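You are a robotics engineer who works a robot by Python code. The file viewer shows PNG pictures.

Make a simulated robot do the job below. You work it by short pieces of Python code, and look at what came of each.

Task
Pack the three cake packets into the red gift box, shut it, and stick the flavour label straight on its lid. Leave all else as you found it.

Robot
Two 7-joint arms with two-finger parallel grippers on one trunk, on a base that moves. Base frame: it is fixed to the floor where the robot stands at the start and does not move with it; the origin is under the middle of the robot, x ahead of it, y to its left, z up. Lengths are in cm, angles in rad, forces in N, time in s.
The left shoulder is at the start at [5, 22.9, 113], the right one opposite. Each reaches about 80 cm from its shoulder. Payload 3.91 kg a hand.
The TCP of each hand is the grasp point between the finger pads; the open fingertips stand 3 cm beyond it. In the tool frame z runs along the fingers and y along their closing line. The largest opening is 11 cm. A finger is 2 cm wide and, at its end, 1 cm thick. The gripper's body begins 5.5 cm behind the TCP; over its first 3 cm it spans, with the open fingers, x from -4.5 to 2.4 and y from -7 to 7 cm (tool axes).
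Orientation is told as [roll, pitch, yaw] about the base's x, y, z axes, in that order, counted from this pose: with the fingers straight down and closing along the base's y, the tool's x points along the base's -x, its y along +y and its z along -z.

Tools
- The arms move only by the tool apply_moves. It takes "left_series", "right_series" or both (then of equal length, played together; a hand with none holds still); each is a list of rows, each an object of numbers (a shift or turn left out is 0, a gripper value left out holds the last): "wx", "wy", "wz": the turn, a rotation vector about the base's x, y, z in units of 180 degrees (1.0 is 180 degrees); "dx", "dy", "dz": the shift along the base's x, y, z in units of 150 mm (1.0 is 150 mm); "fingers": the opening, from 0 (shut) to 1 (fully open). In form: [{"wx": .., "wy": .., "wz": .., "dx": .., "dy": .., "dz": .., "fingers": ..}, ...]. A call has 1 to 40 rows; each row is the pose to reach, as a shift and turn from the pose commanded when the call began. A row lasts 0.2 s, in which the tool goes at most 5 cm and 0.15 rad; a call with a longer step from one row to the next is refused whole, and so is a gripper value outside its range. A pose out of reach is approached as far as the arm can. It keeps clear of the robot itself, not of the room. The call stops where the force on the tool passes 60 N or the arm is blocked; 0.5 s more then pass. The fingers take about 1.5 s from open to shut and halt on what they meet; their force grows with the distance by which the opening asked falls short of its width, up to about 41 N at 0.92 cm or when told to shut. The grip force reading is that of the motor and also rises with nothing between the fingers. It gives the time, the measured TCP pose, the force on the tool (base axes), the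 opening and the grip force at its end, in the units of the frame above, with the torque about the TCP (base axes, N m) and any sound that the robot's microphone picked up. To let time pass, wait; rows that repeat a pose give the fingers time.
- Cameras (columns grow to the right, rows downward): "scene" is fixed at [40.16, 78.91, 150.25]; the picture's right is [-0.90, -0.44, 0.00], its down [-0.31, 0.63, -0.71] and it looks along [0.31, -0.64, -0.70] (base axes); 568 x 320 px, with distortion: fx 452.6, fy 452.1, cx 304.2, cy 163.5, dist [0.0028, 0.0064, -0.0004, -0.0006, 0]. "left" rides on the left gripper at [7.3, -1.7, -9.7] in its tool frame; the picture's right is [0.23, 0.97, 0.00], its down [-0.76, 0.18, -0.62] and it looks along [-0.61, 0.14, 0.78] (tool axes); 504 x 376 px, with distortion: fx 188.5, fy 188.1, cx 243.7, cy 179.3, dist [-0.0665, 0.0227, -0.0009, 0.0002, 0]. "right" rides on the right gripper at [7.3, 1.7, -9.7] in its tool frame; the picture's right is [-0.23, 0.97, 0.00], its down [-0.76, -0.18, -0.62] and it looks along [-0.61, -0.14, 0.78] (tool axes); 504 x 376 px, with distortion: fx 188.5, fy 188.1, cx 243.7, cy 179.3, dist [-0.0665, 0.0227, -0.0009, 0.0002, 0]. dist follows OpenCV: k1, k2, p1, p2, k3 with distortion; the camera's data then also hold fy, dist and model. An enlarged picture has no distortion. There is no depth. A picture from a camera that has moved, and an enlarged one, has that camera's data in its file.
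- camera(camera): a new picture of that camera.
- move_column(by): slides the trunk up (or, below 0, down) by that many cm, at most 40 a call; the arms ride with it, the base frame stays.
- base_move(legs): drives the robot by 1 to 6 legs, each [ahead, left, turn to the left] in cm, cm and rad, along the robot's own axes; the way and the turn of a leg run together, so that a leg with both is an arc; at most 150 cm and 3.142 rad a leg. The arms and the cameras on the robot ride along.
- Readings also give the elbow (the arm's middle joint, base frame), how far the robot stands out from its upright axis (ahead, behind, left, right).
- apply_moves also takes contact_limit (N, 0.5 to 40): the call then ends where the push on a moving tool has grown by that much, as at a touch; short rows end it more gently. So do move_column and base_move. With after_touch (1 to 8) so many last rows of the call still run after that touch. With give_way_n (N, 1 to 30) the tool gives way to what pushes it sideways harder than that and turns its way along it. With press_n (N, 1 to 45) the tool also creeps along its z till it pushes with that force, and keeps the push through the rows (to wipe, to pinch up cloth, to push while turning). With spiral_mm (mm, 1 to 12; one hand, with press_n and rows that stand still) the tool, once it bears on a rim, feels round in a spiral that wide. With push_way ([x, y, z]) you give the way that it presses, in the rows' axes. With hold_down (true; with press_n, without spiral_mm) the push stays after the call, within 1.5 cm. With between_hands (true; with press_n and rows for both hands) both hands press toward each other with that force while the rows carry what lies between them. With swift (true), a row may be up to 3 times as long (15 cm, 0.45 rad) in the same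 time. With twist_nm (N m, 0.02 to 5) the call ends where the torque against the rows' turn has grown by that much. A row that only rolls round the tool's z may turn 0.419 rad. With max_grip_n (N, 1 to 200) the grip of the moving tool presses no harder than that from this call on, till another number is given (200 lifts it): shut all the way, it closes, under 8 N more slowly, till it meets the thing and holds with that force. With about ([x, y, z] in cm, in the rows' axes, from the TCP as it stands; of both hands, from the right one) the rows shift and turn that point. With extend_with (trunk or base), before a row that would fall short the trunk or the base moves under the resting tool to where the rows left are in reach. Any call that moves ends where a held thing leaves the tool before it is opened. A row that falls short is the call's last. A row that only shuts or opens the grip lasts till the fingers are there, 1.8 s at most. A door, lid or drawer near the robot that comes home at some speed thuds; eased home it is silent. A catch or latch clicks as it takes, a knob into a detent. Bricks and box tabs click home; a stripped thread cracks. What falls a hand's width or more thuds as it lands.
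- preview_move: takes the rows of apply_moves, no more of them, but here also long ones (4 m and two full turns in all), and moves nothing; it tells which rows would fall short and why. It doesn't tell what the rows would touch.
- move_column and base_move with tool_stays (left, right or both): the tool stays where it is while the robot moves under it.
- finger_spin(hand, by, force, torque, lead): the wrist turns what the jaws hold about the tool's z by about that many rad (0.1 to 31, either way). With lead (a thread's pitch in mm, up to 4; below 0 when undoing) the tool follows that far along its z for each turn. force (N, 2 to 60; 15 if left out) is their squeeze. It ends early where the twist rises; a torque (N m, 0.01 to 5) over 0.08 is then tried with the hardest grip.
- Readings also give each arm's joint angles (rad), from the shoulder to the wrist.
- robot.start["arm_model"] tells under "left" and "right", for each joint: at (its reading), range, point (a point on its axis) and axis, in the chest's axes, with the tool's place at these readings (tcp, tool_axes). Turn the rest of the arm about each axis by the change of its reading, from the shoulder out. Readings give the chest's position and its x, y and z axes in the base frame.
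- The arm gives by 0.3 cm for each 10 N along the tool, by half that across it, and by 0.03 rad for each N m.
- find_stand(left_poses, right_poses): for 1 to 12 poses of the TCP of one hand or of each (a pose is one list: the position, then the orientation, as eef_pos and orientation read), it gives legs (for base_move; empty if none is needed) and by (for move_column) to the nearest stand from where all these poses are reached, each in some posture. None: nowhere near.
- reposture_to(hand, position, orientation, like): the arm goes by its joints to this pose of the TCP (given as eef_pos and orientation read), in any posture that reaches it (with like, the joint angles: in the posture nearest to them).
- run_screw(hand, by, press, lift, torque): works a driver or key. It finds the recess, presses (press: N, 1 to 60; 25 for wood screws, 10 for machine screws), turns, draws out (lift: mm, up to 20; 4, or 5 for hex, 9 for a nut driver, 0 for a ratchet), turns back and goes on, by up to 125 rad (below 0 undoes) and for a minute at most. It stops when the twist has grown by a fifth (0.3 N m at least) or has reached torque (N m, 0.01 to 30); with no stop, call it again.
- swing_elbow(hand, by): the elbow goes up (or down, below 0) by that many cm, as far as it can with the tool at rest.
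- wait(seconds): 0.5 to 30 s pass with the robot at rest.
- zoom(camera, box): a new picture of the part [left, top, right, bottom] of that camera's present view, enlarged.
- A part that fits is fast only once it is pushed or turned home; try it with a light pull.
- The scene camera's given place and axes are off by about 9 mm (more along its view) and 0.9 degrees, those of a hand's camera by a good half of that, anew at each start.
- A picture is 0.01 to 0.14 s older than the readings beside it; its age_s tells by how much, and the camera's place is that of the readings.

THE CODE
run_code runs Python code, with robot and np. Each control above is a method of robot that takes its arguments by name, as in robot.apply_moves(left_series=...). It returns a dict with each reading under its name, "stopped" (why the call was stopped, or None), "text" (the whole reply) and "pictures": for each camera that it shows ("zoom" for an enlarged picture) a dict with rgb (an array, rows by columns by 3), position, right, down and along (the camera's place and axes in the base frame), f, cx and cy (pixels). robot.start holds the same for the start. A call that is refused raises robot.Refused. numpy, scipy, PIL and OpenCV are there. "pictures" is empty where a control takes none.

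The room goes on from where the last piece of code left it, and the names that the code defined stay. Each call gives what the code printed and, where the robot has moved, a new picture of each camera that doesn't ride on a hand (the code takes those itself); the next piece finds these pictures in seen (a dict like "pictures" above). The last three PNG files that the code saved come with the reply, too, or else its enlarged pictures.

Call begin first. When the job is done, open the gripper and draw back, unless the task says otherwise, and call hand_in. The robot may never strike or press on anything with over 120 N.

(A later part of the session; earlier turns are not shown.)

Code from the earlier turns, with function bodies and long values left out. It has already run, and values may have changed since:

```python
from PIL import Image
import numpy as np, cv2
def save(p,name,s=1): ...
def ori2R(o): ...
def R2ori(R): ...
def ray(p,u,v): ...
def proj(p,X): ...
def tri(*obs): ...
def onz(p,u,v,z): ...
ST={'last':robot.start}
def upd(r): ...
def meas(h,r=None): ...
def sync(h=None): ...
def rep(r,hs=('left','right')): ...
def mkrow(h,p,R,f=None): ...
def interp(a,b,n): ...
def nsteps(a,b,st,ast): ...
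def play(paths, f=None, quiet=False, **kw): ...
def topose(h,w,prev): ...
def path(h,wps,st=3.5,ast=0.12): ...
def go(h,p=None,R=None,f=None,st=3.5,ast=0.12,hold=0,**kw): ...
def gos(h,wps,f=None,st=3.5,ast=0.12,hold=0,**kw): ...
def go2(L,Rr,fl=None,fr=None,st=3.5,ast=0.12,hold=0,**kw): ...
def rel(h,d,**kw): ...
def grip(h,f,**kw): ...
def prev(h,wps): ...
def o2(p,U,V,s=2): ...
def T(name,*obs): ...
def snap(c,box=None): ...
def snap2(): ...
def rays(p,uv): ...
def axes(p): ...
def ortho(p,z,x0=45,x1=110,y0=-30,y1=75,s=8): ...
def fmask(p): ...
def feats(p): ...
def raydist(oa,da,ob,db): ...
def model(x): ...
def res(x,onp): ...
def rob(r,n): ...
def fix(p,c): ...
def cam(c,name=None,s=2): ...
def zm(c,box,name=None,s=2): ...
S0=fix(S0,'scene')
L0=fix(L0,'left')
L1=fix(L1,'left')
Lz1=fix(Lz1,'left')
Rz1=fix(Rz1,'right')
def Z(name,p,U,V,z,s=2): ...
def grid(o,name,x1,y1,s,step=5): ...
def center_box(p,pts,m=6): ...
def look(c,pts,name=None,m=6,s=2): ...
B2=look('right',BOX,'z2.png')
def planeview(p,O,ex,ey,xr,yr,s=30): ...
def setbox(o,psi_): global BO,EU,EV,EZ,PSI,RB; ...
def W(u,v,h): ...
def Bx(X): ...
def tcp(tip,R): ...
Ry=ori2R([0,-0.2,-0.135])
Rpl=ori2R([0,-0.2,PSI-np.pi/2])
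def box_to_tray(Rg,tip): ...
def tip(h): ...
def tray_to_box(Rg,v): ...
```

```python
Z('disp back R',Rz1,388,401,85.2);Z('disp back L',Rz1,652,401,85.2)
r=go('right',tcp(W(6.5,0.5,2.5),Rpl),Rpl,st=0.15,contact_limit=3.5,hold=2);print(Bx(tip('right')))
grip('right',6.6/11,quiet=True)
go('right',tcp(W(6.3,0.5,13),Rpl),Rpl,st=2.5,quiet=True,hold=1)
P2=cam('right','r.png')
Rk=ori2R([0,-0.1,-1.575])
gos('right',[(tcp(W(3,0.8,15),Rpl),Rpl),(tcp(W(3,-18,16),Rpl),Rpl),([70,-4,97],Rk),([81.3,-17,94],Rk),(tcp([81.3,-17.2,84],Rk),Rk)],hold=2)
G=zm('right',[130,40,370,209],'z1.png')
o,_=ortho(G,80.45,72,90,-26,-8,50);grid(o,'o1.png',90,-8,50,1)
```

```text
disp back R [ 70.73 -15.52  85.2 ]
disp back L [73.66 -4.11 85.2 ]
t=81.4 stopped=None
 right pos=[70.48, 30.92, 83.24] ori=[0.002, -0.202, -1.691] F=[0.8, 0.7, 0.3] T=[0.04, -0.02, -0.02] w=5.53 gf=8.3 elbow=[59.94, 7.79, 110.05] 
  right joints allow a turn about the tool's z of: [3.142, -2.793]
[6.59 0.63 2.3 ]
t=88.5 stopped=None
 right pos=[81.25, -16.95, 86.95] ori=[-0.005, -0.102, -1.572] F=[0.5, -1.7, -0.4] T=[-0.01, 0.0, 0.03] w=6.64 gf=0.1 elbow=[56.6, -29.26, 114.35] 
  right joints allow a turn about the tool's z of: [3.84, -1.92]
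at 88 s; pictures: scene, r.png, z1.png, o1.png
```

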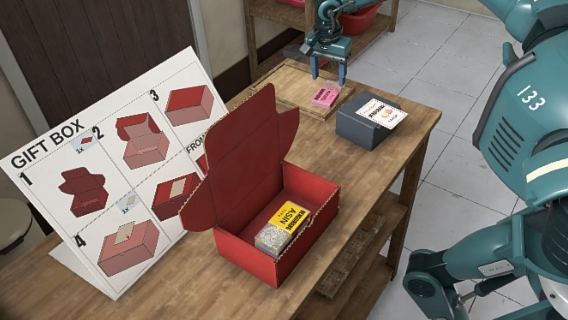

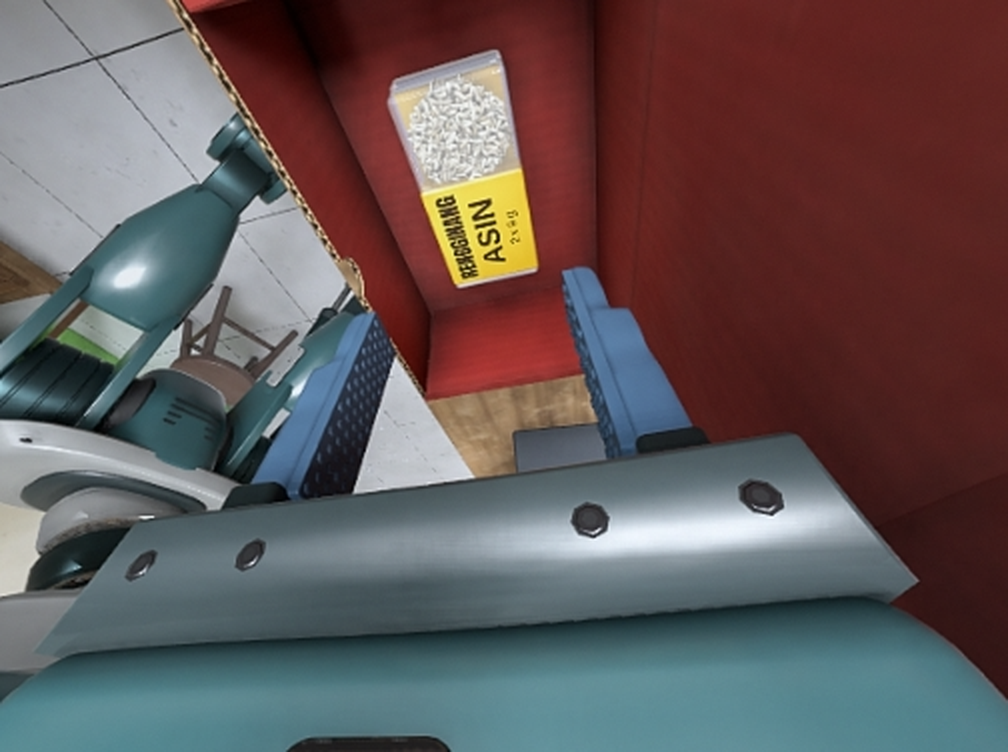

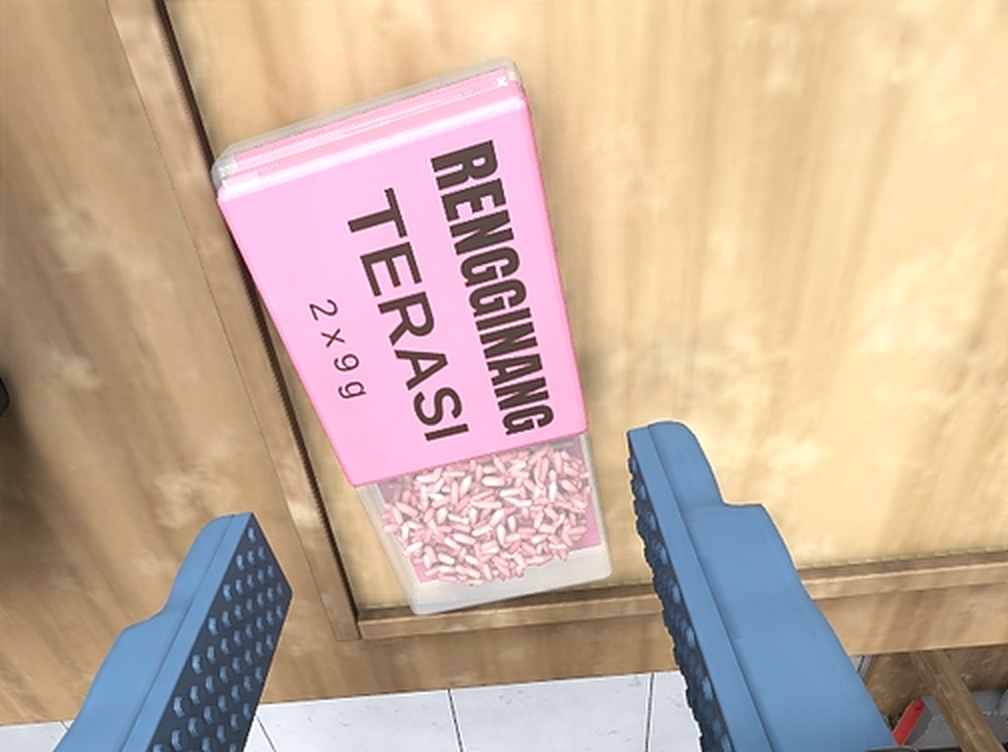

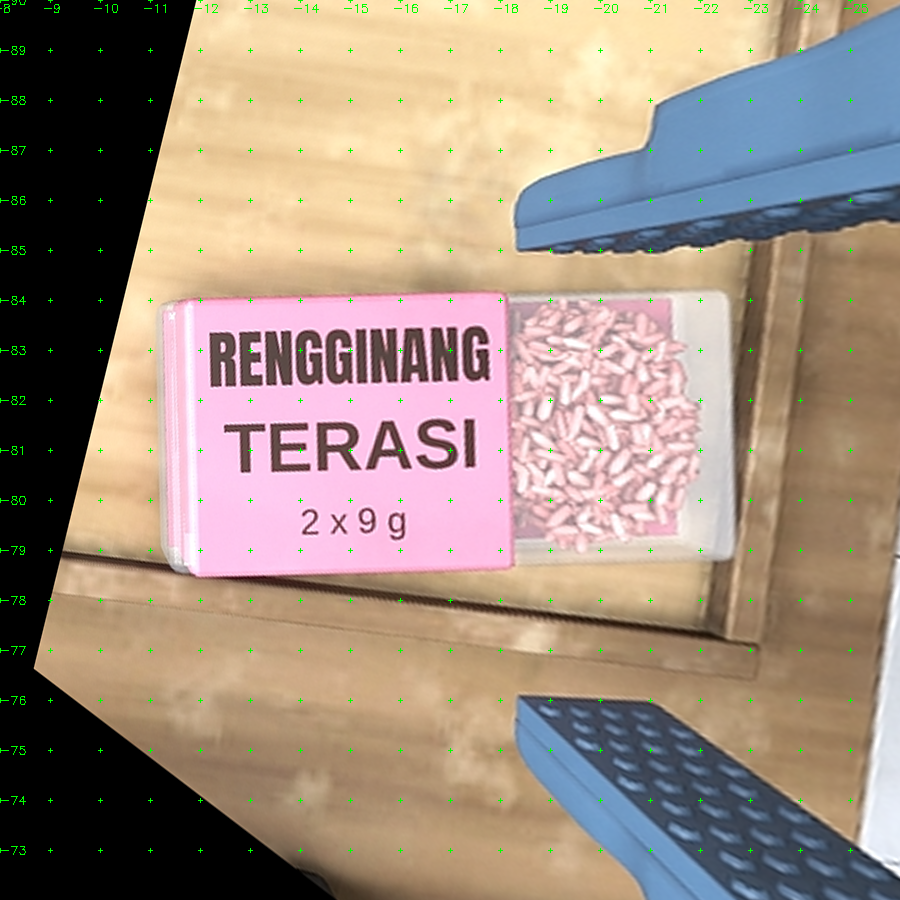

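```python
Rk=ori2R([0,-0.2,-1.552])
go('right',tcp([81.35,-17.0,81.2],Rk),Rk,st=1.5,hold=2,quiet=True);print(tip('right'))
go('right',tcp([81.35,-17.0,79.75],Rk),Rk,st=0.4,contact_limit=3.5,hold=1,quiet=True);print(tip('right'))
grip('right',0,max_grip_n=6)
rel('right',[0,0,0.4],st=0.4,quiet=True)
go('right',tcp([84.6,-17.0,80.15],Rk),Rk,st=1.0,quiet=True)
go('right',tcp([84.6,-17.0,79.75],Rk),Rk,st=0.4,hold=1,quiet=True)
grip('right',6.6/11,quiet=True)
go('right',tcp([84.6,-17.0,79.2],Rk),Rk,st=0.4,contact_limit=3.5,hold=1,quiet=True);print(tip('right'))
grip('right',0,max_grip_n=6)
zm('scene',[260,45,360,115],'z2.png');
G=zm('right',[130,40,370,209],'z1.png')
```

```text
[ 81.25 -16.88  81.16]
[ 81.44 -16.94  79.8 ]
t=92.7 stopped=None
 right pos=[81.33, -16.24, 82.82] ori=[-0.003, -0.203, -1.549] F=[-0.9, 0.0, 0.4] T=[0.0, -0.01, 0.03] w=5.56 gf=5.3 elbow=[58.12, -27.6, 112.93] 
  right joints allow a turn about the tool's z of: [3.84, -2.094]
[ 84.57 -16.93  79.1 ]
t=98.0 stopped=None
 right pos=[84.56, -16.32, 82.03] ori=[-0.002, -0.203, -1.551] F=[1.0, 0.5, 0.7] T=[0.01, 0.01, 0.0] w=5.55 gf=8.2 elbow=[59.79, -25.65, 111.87] 
  right joints allow a turn about the tool's z of: [4.014, -1.92]
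at 98 s; pictures: scene, z2.png, z1.png
```

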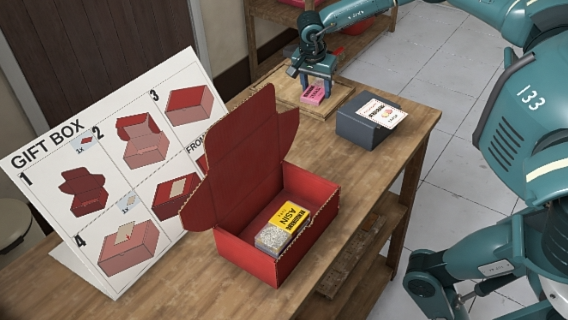

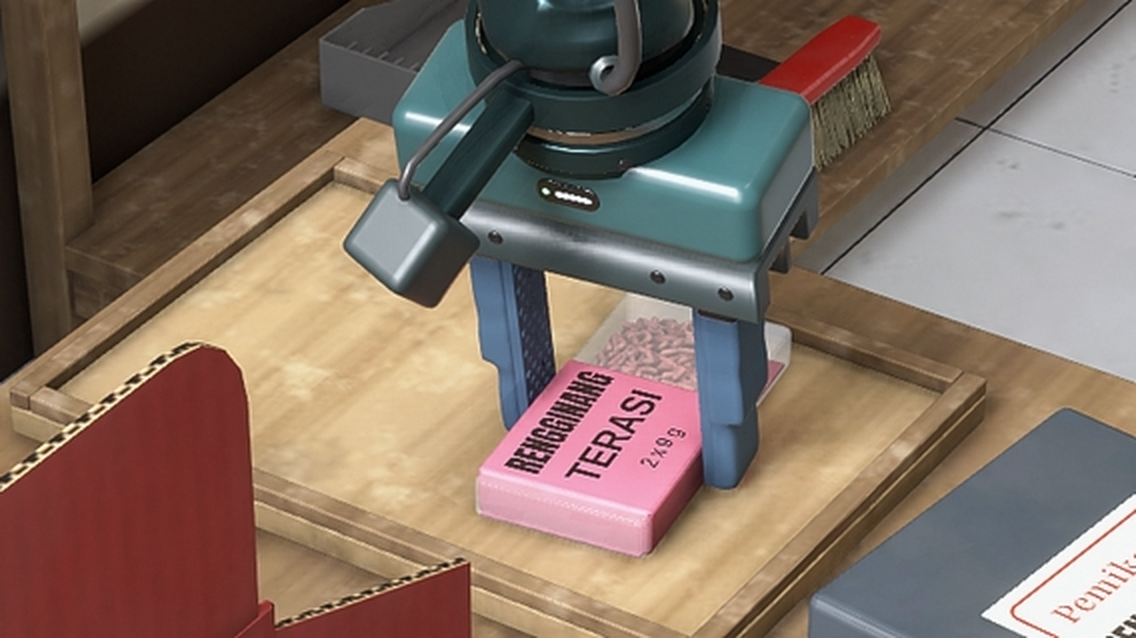

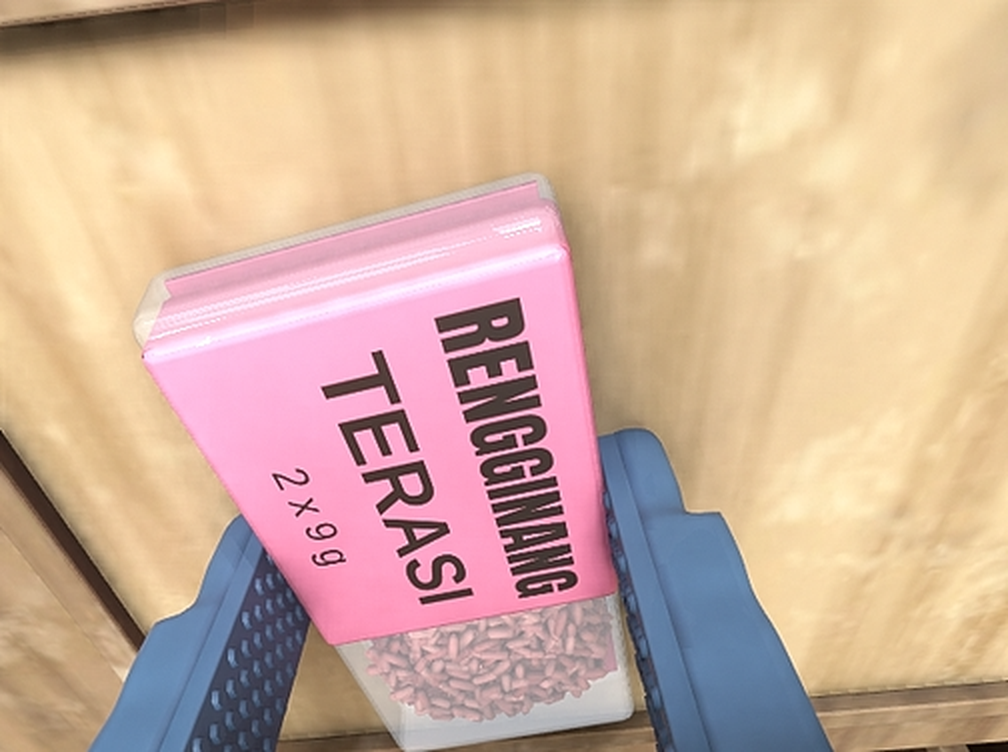

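```python
rel('right',[0,0,6],st=1.5,quiet=True)
gos('right',[([82,-14,96],Rk),([70,-4,97],Rpl),(tcp(W(3,-18,16),Rpl),Rpl),(tcp(W(3,0.3,15),Rpl),Rpl),(tcp(W(6.5,0.3,12),Rpl),Rpl)],hold=1,quiet=True)
go('right',tcp(W(6.5,0.3,6),Rpl),Rpl,st=2,quiet=True,hold=1)
r=go('right',tcp(W(6.5,0.3,4.2),Rpl),Rpl,st=0.3,contact_limit=3.5,hold=1)
print(Bx(tip('right')))
zm('scene',[220,180,330,260],'z1.png');
```

```text
t=106.6 stopped=None
 right pos=[70.35, 30.78, 85.1] ori=[-0.003, -0.2, -1.694] F=[0.5, 0.0, 0.2] T=[0.01, 0.01, 0.05] w=5.55 gf=7.9 elbow=[60.21, 7.29, 111.19] 
  right joints allow a turn about the tool's z of: [3.142, -2.793]
[6.46 0.49 4.16]
at 107 s; pictures: scene, z1.png
```

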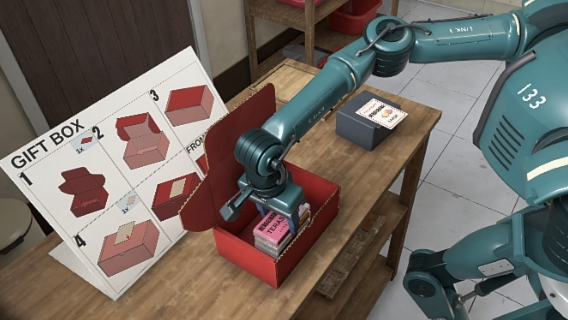

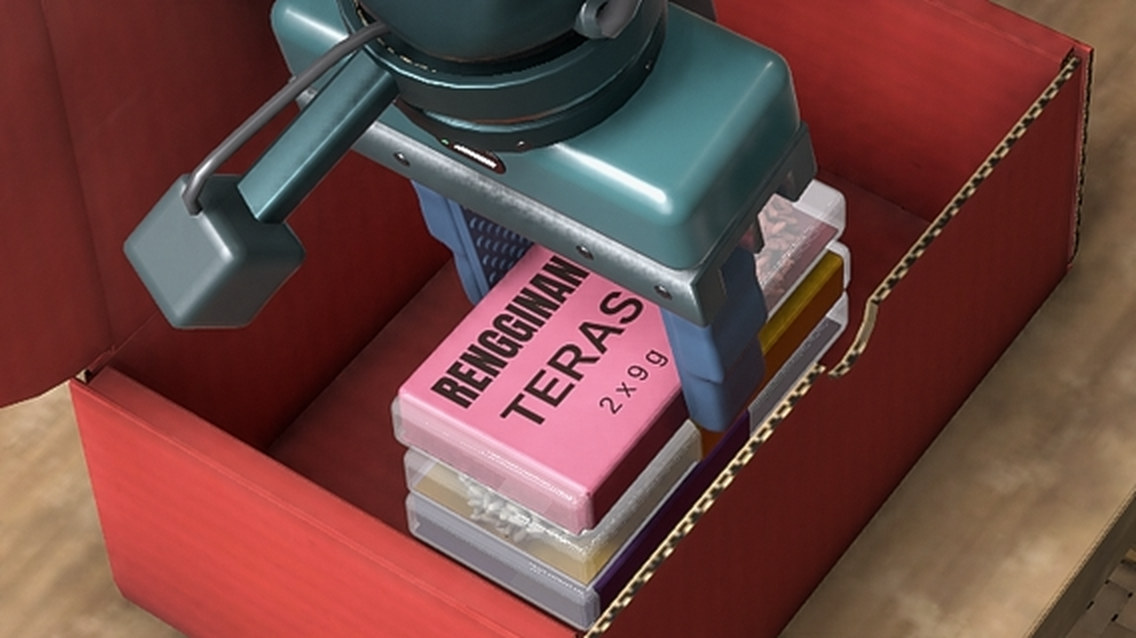

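```python
r=go('right',tcp(W(6.5,0.2,3.6),Rpl),Rpl,st=0.15,contact_limit=3.5,hold=1);print(Bx(tip('right')))
zm('scene',[220,180,330,260],'z1.png');
grip('right',6.6/11,quiet=True)
go('right',tcp(W(6.3,0.2,13),Rpl),Rpl,st=2.5,quiet=True,hold=1)
P3=cam('right','r.png')
gos('right',[(tcp(W(2,-3,16),Rpl),Rpl),(tcp(W(-2,-22,18),Rpl),[0,-0.2,-0.6])],hold=1)
zm('scene',[170,120,370,290],'z2.png');
```

```text
t=108.0 stopped=None
 right pos=[70.33, 30.55, 84.5] ori=[-0.003, -0.2, -1.694] F=[0.3, 0.2, 0.8] T=[0.0, 0.0, 0.04] w=5.55 gf=7.6 elbow=[60.32, 7.34, 110.93] 
  right joints allow a turn about the tool's z of: [3.142, -2.793]
[6.47 0.25 3.56]
t=112.9 stopped=None
 right pos=[59.36, 9.43, 98.9] ori=[0.003, -0.201, -0.596] F=[0.3, 0.4, 0.0] T=[0.01, -0.02, 0.01] w=6.65 gf=0.1 elbow=[61.28, -18.06, 122.31] 
  right joints allow a turn about the tool's z of: [4.363, -2.269]
at 113 s; pictures: scene, z1.png, r.png, z2.png
```

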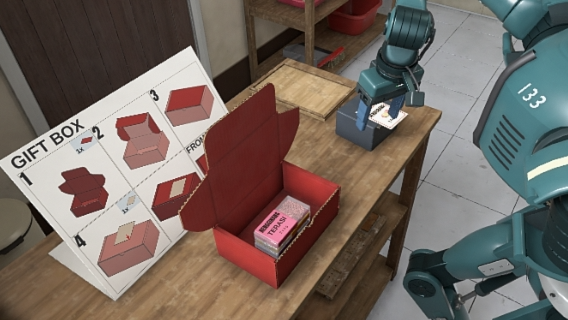

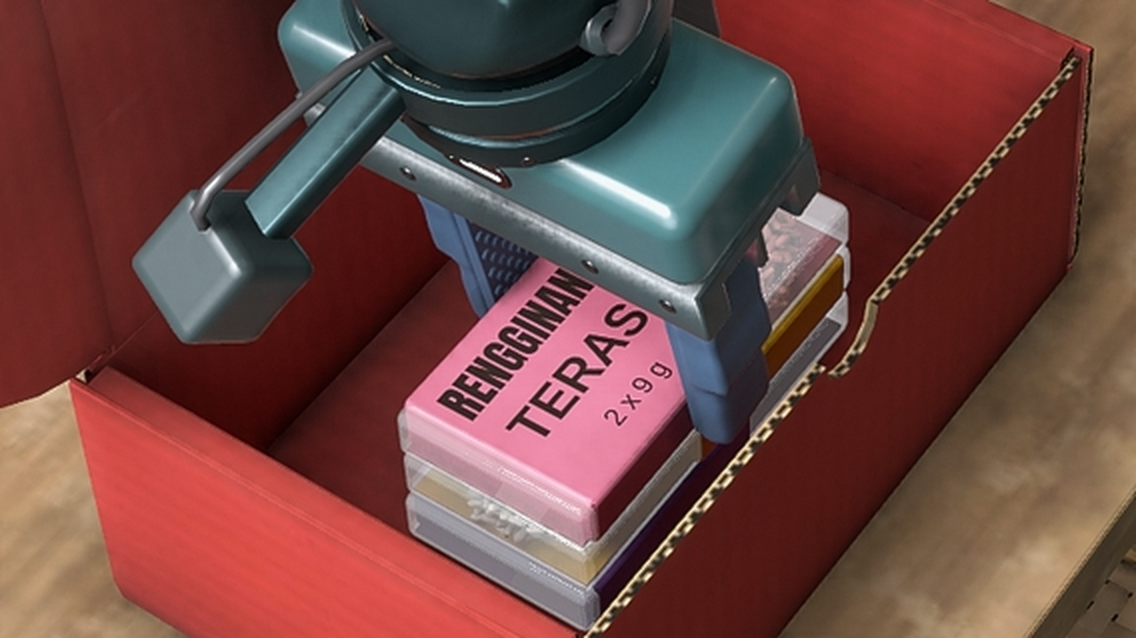

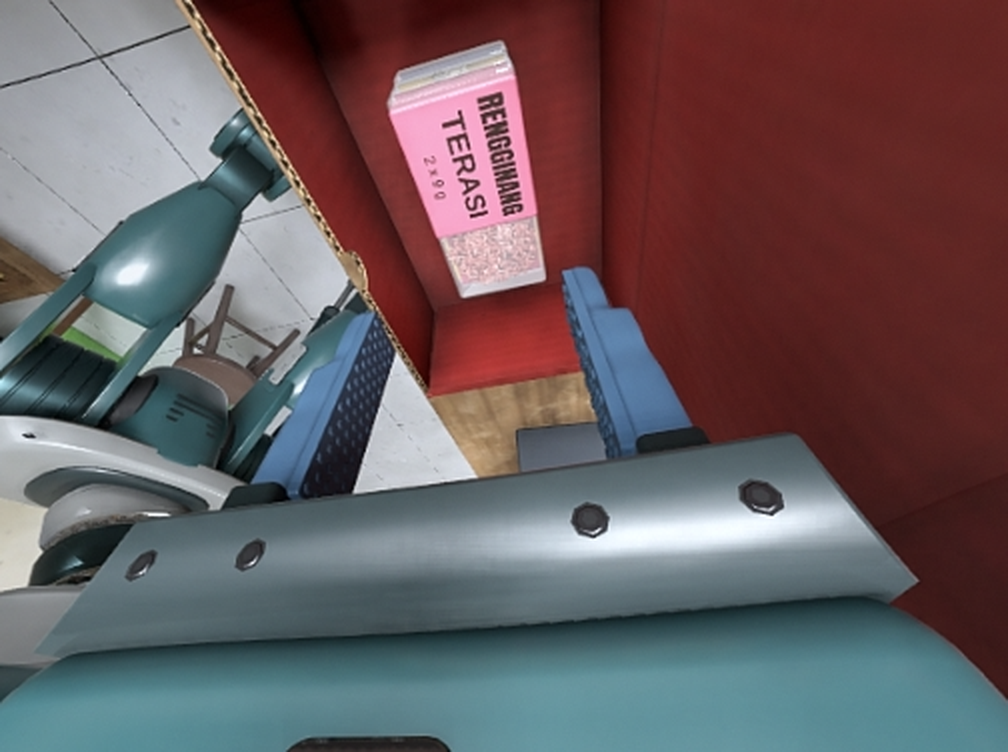

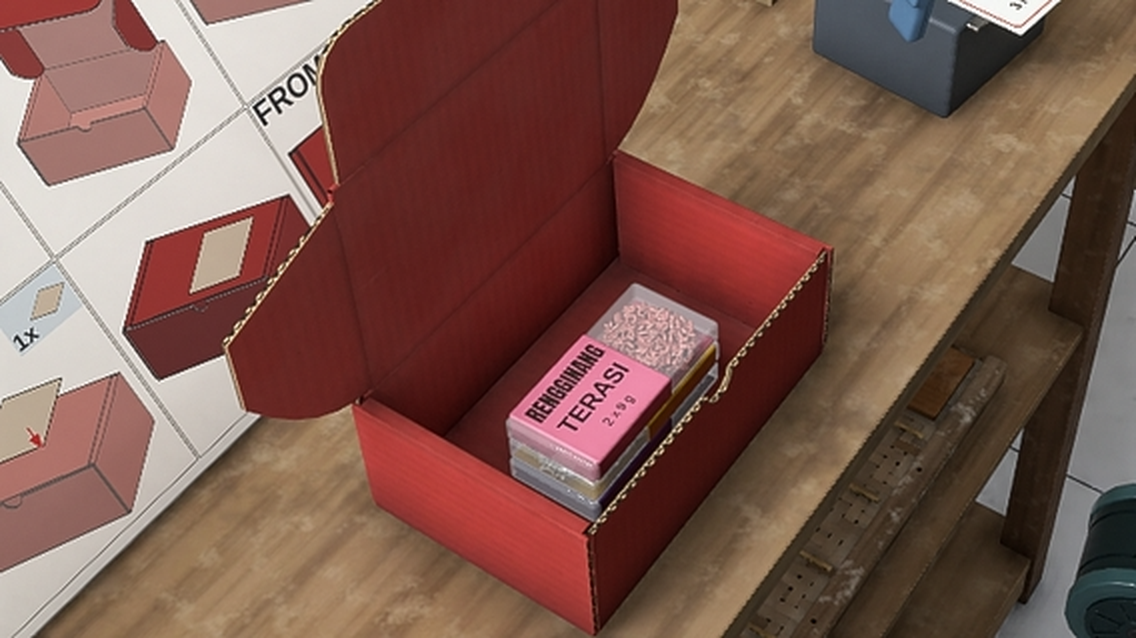

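```python
def line3(pa,a1,a2,pb,b1,b2):
    o,d1=ray(*o2(pb,*b1));_,d2=ray(*o2(pb,*b2));n=np.cross(d1,d2)
    out=[]
    for a in(a1,a2):
        oa,da=ray(*o2(pa,*a));out.append(oa+da*((o-oa)@n)/(da@n))
    return np.array(out)
for nm,args in (('sill low',(L1,(665,355),(1008,135),L0,(722,440),(1008,175))),('sill up',(L1,(705,405),(1008,270),L0,(765,495),(1008,315)))):
    X=line3(*args);print(nm,X,Bx(X))
print(Bx([[66.97,79.32,0],[18.22,84.6,0],[64.24,73.93,78],[60.48,38.41,78]]))
T('board corner',(B2,217,308),(Rz1,924,645))
print(Bx(Z('board L foot',S0,115,300,78,1)),Bx(Z('board R foot',B2,217,308,78)))
print(Bx(T('board top L',(S0,0,158),(Lz1,765,745)) ))
```

```text
sill low [[ 87.03  67.64  83.58]
 [ 56.02 173.68   4.61]] [[ 18.5   39.71   5.58]
 [-25.29 141.14 -73.39]]
sill up [[100.31  86.15  82.5 ]
 [108.15 327.16 -51.62]] [[  29.4    59.71    4.5 ]
 [   7.62  299.86 -129.62]]
[[ -2.84  48.84 -78.  ]
 [-51.87  48.1  -78.  ]
 [ -4.89  43.16   0.  ]
 [ -4.27   7.44   0.  ]]
board corner [  1.71 -20.96 149.81] [3.32 3.32]
board L foot [89.97 55.47 78.  ]
board R foot [85.51 14.34 78.  ]
[22.9  27.99  0.  ] [ 23.52 -13.37   0.  ]
board top L [ 95.66  50.48 109.37] [9.41 9.41]
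[29.17 23.73 31.37]
at 113 s; pictures: none, as the robot has not moved
```

```python
gos('left',[([36,54,92],[0,0,0.15]),([50,44,104],[0,-0.1,0.15])])
def drive_to(xy,hd):
    x,y,h=ST['last']['robot x, y, heading'];d=np.array(xy)-[x,y]
    a=d@[np.cos(h),np.sin(h)];l=d@[-np.sin(h),np.cos(h)]
    legs=[[float(a),float(l),0]]
    if abs(hd-h)>0.01: legs.append([0,0,float(hd-h)])
    r=upd(robot.base_move(legs=legs));sync();print(r['stopped'],r['robot x, y, heading'],r['stands out']);return r
r=drive_to(W(-43,-12,0)[:2],PSI);print(r['text'])
L2=cam('left','l.png');R2=cam('right','r.png')
```

```text
! left off target by [-15.72  11.49 -21.39] 0.10000499570785315
t=113.9 stopped=None
 left pos=[34.28, 55.49, 82.61] ori=[0.0, 0.0, 0.151] F=[-0.5, 0.4, 0.8] T=[-0.04, -0.03, 0.0] w=11.0 gf=0.1 elbow=[7.13, 60.81, 113.67] 
  left hand out of reach, approached as far as the arm can: row 3 (row 3: joint 4 at its end (1 is at the shoulder); short by 2.8 cm and 0.0 rad) | left joints allow a turn about the tool's z of: [3.491, -2.793]
None [19.59, 23.83, -0.122] [37.9, 29.5, 56.3, 42.1]
t: 116.6
left_eef_pos: [39.55, 61.85, 82.59]
left_orientation: [-0.001, -0.001, -0.124]
left_ft_force: [-0.6, 0.1, 0.3]
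left_torque: [0.0, 0.01, -0.01]
left_grip_width: 11.0
left_finger_force: 0.0
left_joint angles: [1.426, 2.157, -2.002, 2.505, 1.157, -1.185, 0.412]
left_elbow: [15.08, 74.4, 113.6]
right_eef_pos: [51.08, 10.9, 98.82]
right_orientation: [0.001, -0.2, -0.875]
right_ft_force: [0.1, -0.2, -0.7]
right_torque: [-0.03, 0.01, -0.01]
right_grip_width: 6.65
right_finger_force: 0.1
right_joint angles: [1.963, 0.501, -1.751, 2.222, -1.419, 1.529, -0.712]
right_elbow: [45.91, -15.55, 122.5]
trunk travel left (down, up): [-34.2, 16.1]
robot x, y, heading: [19.59, 23.83, -0.122]
stands out: [37.9, 29.5, 56.3, 42.1]
chest position: [19.25, 23.79, 112.22]
chest axes: [[0.9924, -0.1227, 0.0], [0.1227, 0.9924, -0.0003], [0.0, 0.0003, 1.0]]
at 117 s; pictures: scene, l.png, r.png
```

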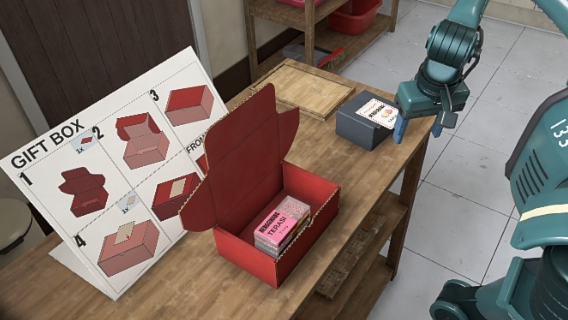

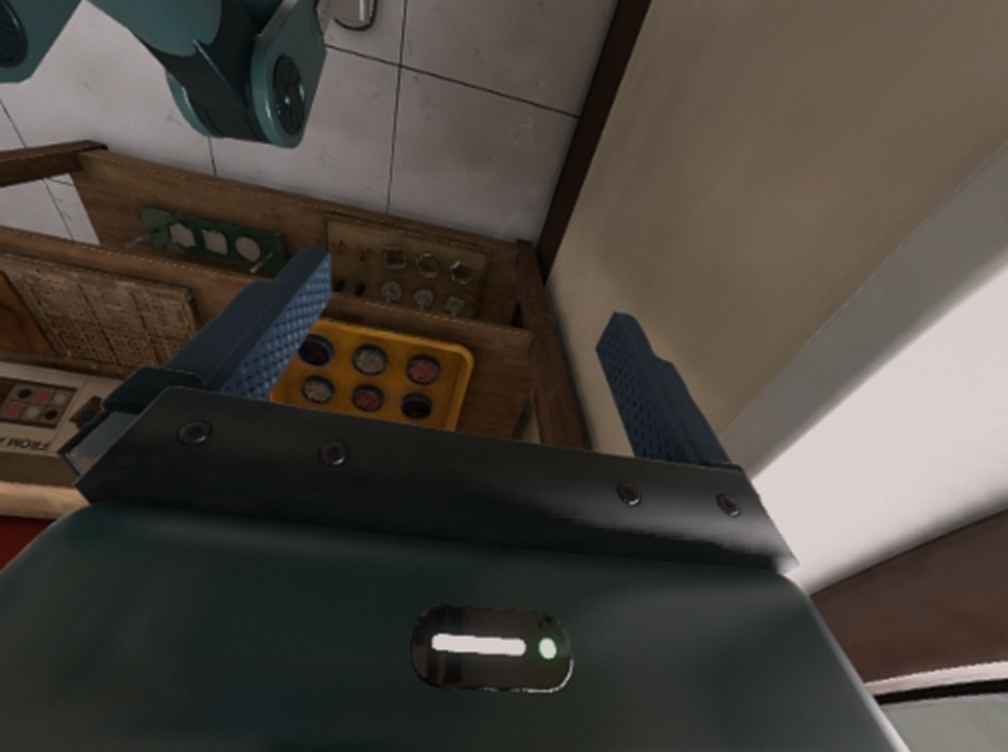

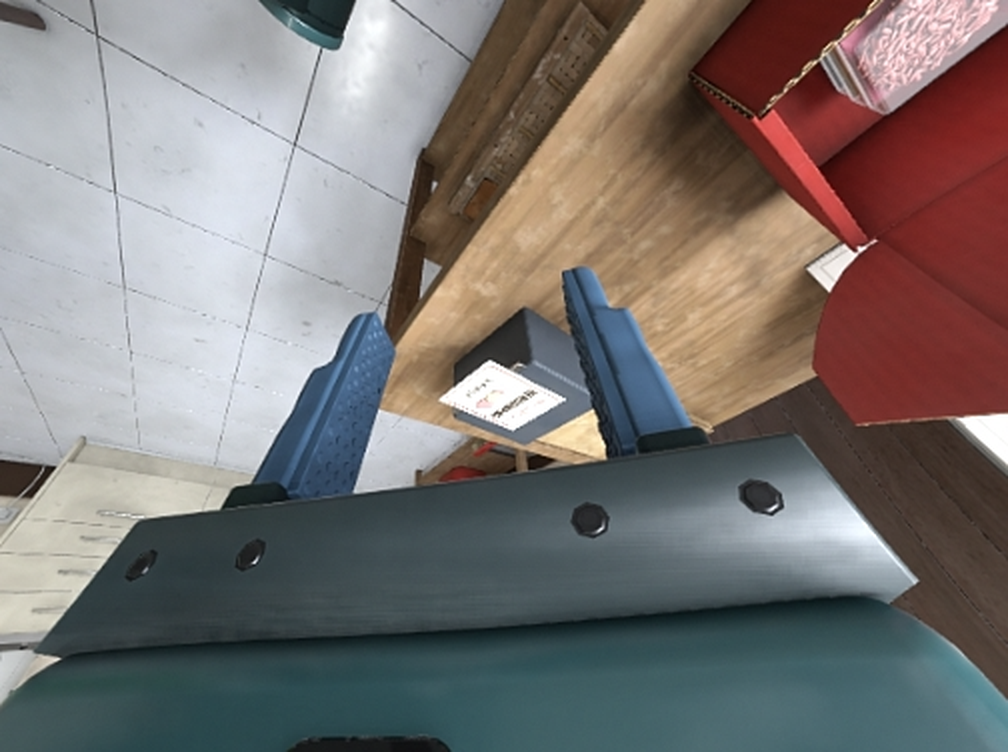

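```python
X=line3(L1,(665,355),(1008,135),L2,(752,478),(1008,245));print(Bx(X))
wp=[([50,54,88],[0,0,PSI]),([56,46,104],[0,-0.2,PSI])]
prev('left',wp)
gos('left',wp)
r=ST['last'];print(r['left_joint angles'],r['right_joint angles'])
H0=np.array([13.75,0,8.05]);LL=13.45;HW=9.7
def lidax(th):
    th=np.radians(th);return np.array([-np.cos(th),0,np.sin(th)]),np.array([-np.sin(th),0,-np.cos(th)])
def sideframe(sg,th,ph):
    a,n=lidax(th);ph=np.radians(ph);v=np.array([0,sg,0.])
    d=np.cos(ph)*v+np.sin(ph)*n; m=-np.sin(ph)*v+np.cos(ph)*n   # m: way of folding
    return H0+HW*v,a,d,m
def side_pose(sg,th,ph,s=8.0,d=5.3,beta=20,off=0):
    o,a,dd,m=sideframe(sg,th,ph);b=np.radians(beta)
    z=-np.cos(b)*a-np.sin(b)*dd;x=np.cos(b)*dd-np.sin(b)*a;y=np.cross(z,x)
    R=RB@np.stack([x,y,z],1);return tcp(W(*(o+s*a+d*dd+off*m)),R),R
for h,sg in(('left',1),('right',-1)):
    p0,Rr_=side_pose(sg,90,0);print(p0,R2ori(Rr_))
    prev(h,[(W(0,sg*20,30),[0,-0.2,PSI]),(p0-8*Rr_[:,2],Rr_),(p0,Rr_)]+[side_pose(sg,90,ph) for ph in(30,60,92,120)]+[side_pose(sg,th,92) for th in(90,75,60,42)])
```

```text
[[ 12.12  32.3   12.55]
 [-21.52  62.49  -8.36]]
every row is in reach
t=119.3 stopped=None
 left pos=[55.91, 46.23, 104.04] ori=[0.002, -0.2, -0.119] F=[1.2, -0.6, -0.9] T=[-0.02, 0.01, 0.02] w=11.0 gf=0.1 elbow=[40.75, 73.24, 115.75] 
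  left joints allow a turn about the tool's z of: [4.014, -1.92]
[1.923, 1.281, -1.518, 2.351, 1.742, -1.682, 1.084] [1.965, 0.501, -1.749, 2.22, -1.417, 1.531, -0.714]
[79.41 44.72 96.87] [ 0.   -0.35 -1.69]
every row is in reach
[75.48 12.91 96.87] [ 0.   -0.35  1.45]
right hand would fall short: row 2, 3, 4 (row 2: joint 7 at its end (1 is at the shoulder); short by 5.8 cm and 0.646 rad; another posture of the arm reaches the last pose; with extend_with the robot looks for a place from which the rows are in reach)
at 119 s; pictures: scene
```

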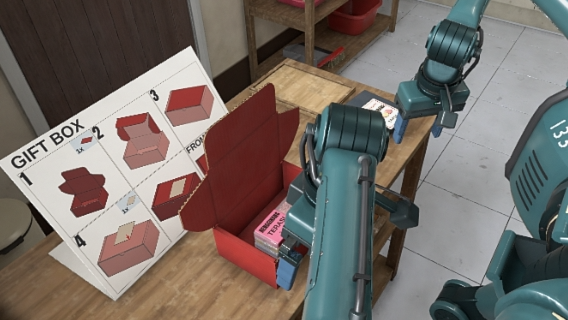

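```python
go('right',[48,-22,108],[0,-0.3,PSI])
q=ST['last']['right_joint angles'];print(q)
like=[q[0],q[1],q[2],q[3],q[4]+np.pi,-q[5],q[6]+np.pi]
try:
    r=upd(robot.reposture_to(hand='right',position=[48,-22,108],orientation=[0,-0.3,PSI],like=like));sync('right');rep(r);print(r['right_joint angles'])
except robot.Refused as e: print('refused',e)
h,sg='right',-1
p0,Rr_=side_pose(sg,90,0)
prev(h,[(W(0,sg*22,30),[0,-0.2,PSI]),(p0-8*Rr_[:,2],Rr_),(p0,Rr_)]+[side_pose(sg,90,ph) for ph in(30,60,92,120)]+[side_pose(sg,th,92) for th in(90,75,60,42)])
```

```text
t=121.8 stopped=None
 right pos=[47.88, -22.16, 107.94] ori=[0.002, -0.299, -0.121] F=[0.1, -0.1, 0.0] T=[0.01, -0.02, 0.02] w=6.65 gf=0.0 elbow=[17.25, -30.1, 112.0] 
  right joints allow a turn about the tool's z of: [5.585, -0.349]
[2.1, 1.653, -1.573, 2.124, -1.463, 1.773, -2.662]
t=127.8 stopped=None
 left pos=[55.92, 46.22, 104.02] ori=[0.002, -0.2, -0.119] F=[-0.2, -0.2, 0.8] T=[0.01, -0.01, 0.01] w=11.0 gf=0.1 elbow=[40.48, 73.74, 116.1]
 right pos=[47.99, -21.99, 108.14] ori=[-0.003, -0.305, -0.12] F=[-0.5, 0.4, 1.1] T=[0.01, -0.04, -0.01] w=6.65 gf=0.0 elbow=[17.25, -30.27, 112.43] 
[1.92, 1.644, -1.384, 2.122, 1.691, -1.77, 0.485]
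every row is in reach
at 128 s; pictures: scene
```

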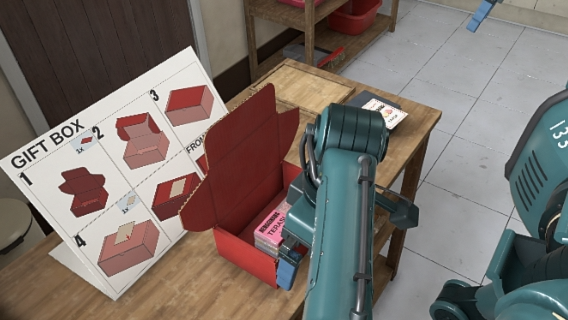

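```python
SF=[(0.3,0),(0.9,1.8),(1.9,3.4),(3.4,5.0),(5.0,6.2),(6.0,7.05),(10.35,7.05),(12.75,0)]
FF=[(0,-9.2),(5.6,-9.2),(6.9,-8.7),(7.4,-7.4),(7.4,7.4),(6.9,8.7),(5.6,9.2),(0,9.2)]
def frontframe(th,ph):
    a,n=lidax(th);ph=np.radians(ph)
    return H0+LL*a,np.cos(ph)*a+np.sin(ph)*n,-np.sin(ph)*a+np.cos(ph)*n
def boxlines(th=90,pl=0,pr=0,pf=0):
    Ls=[]
    for hh in(0,8.2): Ls.append([[0,-10.85,hh],[0,10.85,hh],[13.9,10.85,hh],[13.9,-10.85,hh],[0,-10.85,hh]])
    Ls.append([[13.6,-10,8.2],[.3,-10,8.2],[.3,10,8.2],[13.6,10,8.2]])
    a,n=lidax(th);v=np.array([0,1.,0])
    Ls.append([H0-HW*v,H0-HW*v+LL*a,H0+HW*v+LL*a,H0+HW*v])
    for sg,ph in((1,pl),(-1,pr)):
        o,a,d,m=sideframe(sg,th,ph);Ls.append([o+s*a+dd*d for s,dd in SF])
    o,d,m=frontframe(th,pf);Ls.append([o+dd*d+vv*v for dd,vv in FF])
    return [np.array([W(*q) for q in L]) for L in Ls]
def over(p,name,s=2,**kw):
    im=cv2.resize(p['rgb'],None,fx=s,fy=s,interpolation=cv2.INTER_CUBIC)
    for L in boxlines(**kw):
        pts=np.vstack([np.linspace(L[i],L[i+1],8) for i in range(len(L)-1)])
        ok=(pts-p['position'])@p['along']>1
        uv=(proj(p,pts[ok])+0.5)*s-0.5
        for q in uv:
            if abs(q).max()<3000: cv2.circle(im,(int(round(q[0])),int(round(q[1]))),1,(0,255,0),-1)
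    Image.fromarray(im).save(name)
p0,Rr_=side_pose(-1,90,0)
go('left',W(-8,6,30),[0,-0.5,PSI-0.35],quiet=True)
gos('right',[(W(0,-26,30),[0,-0.2,PSI+0.3]),(p0-9*Rr_[:,2],Rr_)],f=3/11,hold=2)
C1=cam('right');over(C1,'z1.png')
C2=zm('left',[120,20,370,207]);over(C2,'z2.png')
```

```text
t=133.6 stopped=None
 right pos=[74.98, 9.82, 105.1] ori=[0.006, -0.347, 1.445] F=[0.4, 0.4, -0.1] T=[-0.01, 0.0, 0.0] w=2.93 gf=0.0 elbow=[49.38, -12.26, 116.18] 
  right joints allow a turn about the tool's z of: [3.84, -2.094]
at 134 s; pictures: scene, z1.png, z2.png
```

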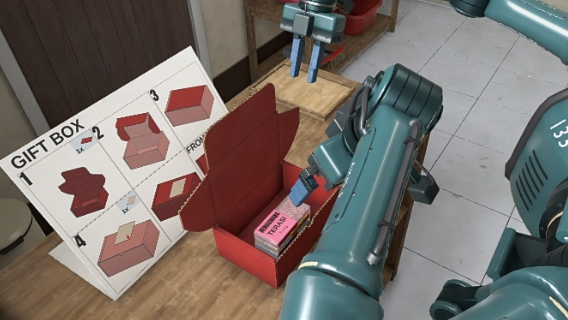

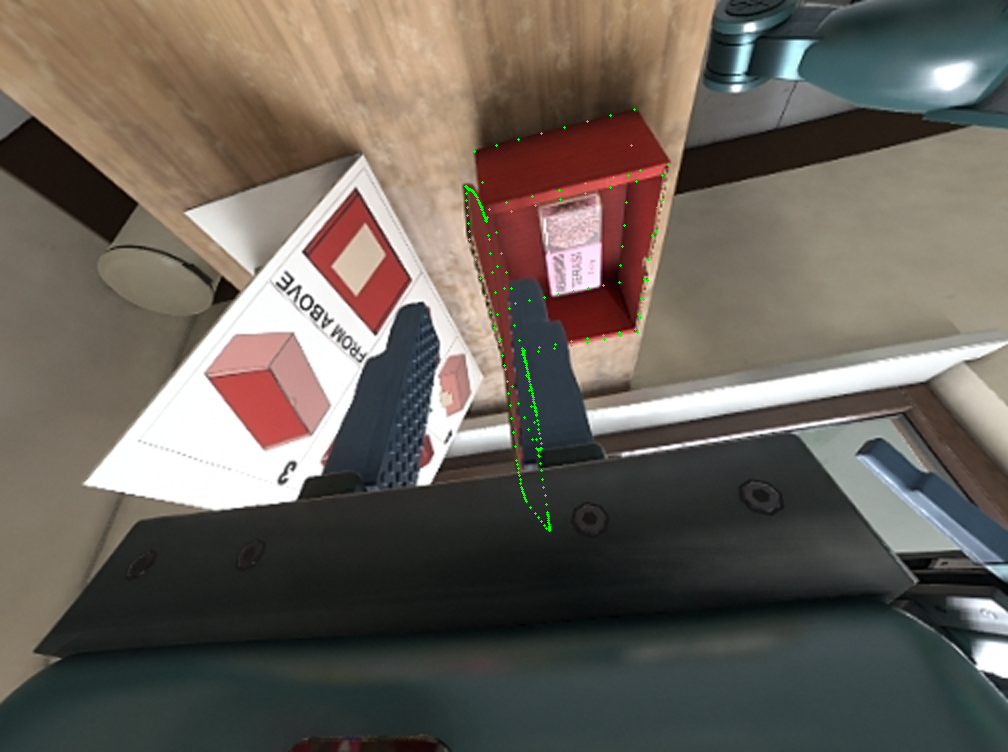

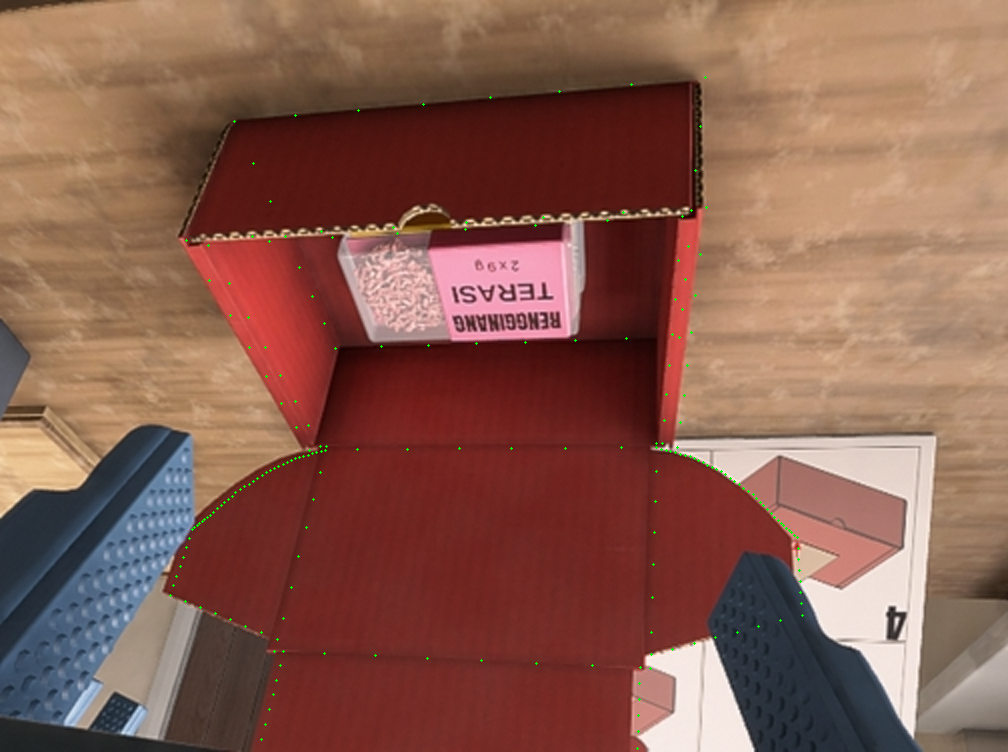

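```python
PAN=zm('right',[125,80,225,190],'z3.png')
setbox(W(0,-0.12,0)[:2],PSI)
go('right',*side_pose(-1,90,0),st=1.5,contact_limit=4,hold=1)
grip('right',1.0/11,quiet=True)
gos('right',[side_pose(-1,90,ph) for ph in range(5,36,5)],hold=2)
C2=zm('left',[120,20,370,207]);over(C2,'z2.png',pr=30)
C1=cam('right');over(C1,'z1.png',pr=30)
```

```text
t=137.6 stopped=None
 right pos=[75.42, 12.68, 96.63] ori=[0.004, -0.345, 1.443] F=[-0.2, 0.6, 0.0] T=[0.0, -0.01, -0.01] w=2.93 gf=0.0 elbow=[50.14, -11.19, 111.96] 
  right joints allow a turn about the tool's z of: [3.84, -2.094]
t=140.9 stopped=None
 right pos=[72.04, 14.35, 96.65] ori=[0.004, -0.346, 0.836] F=[-0.7, -0.2, -0.7] T=[0.06, 0.04, 0.05] w=1.01 gf=1.8 elbow=[49.05, -14.03, 113.1] 
  right joints allow a turn about the tool's z of: [2.793, -3.142]
at 141 s; pictures: scene, z3.png, z2.png, z1.png
```

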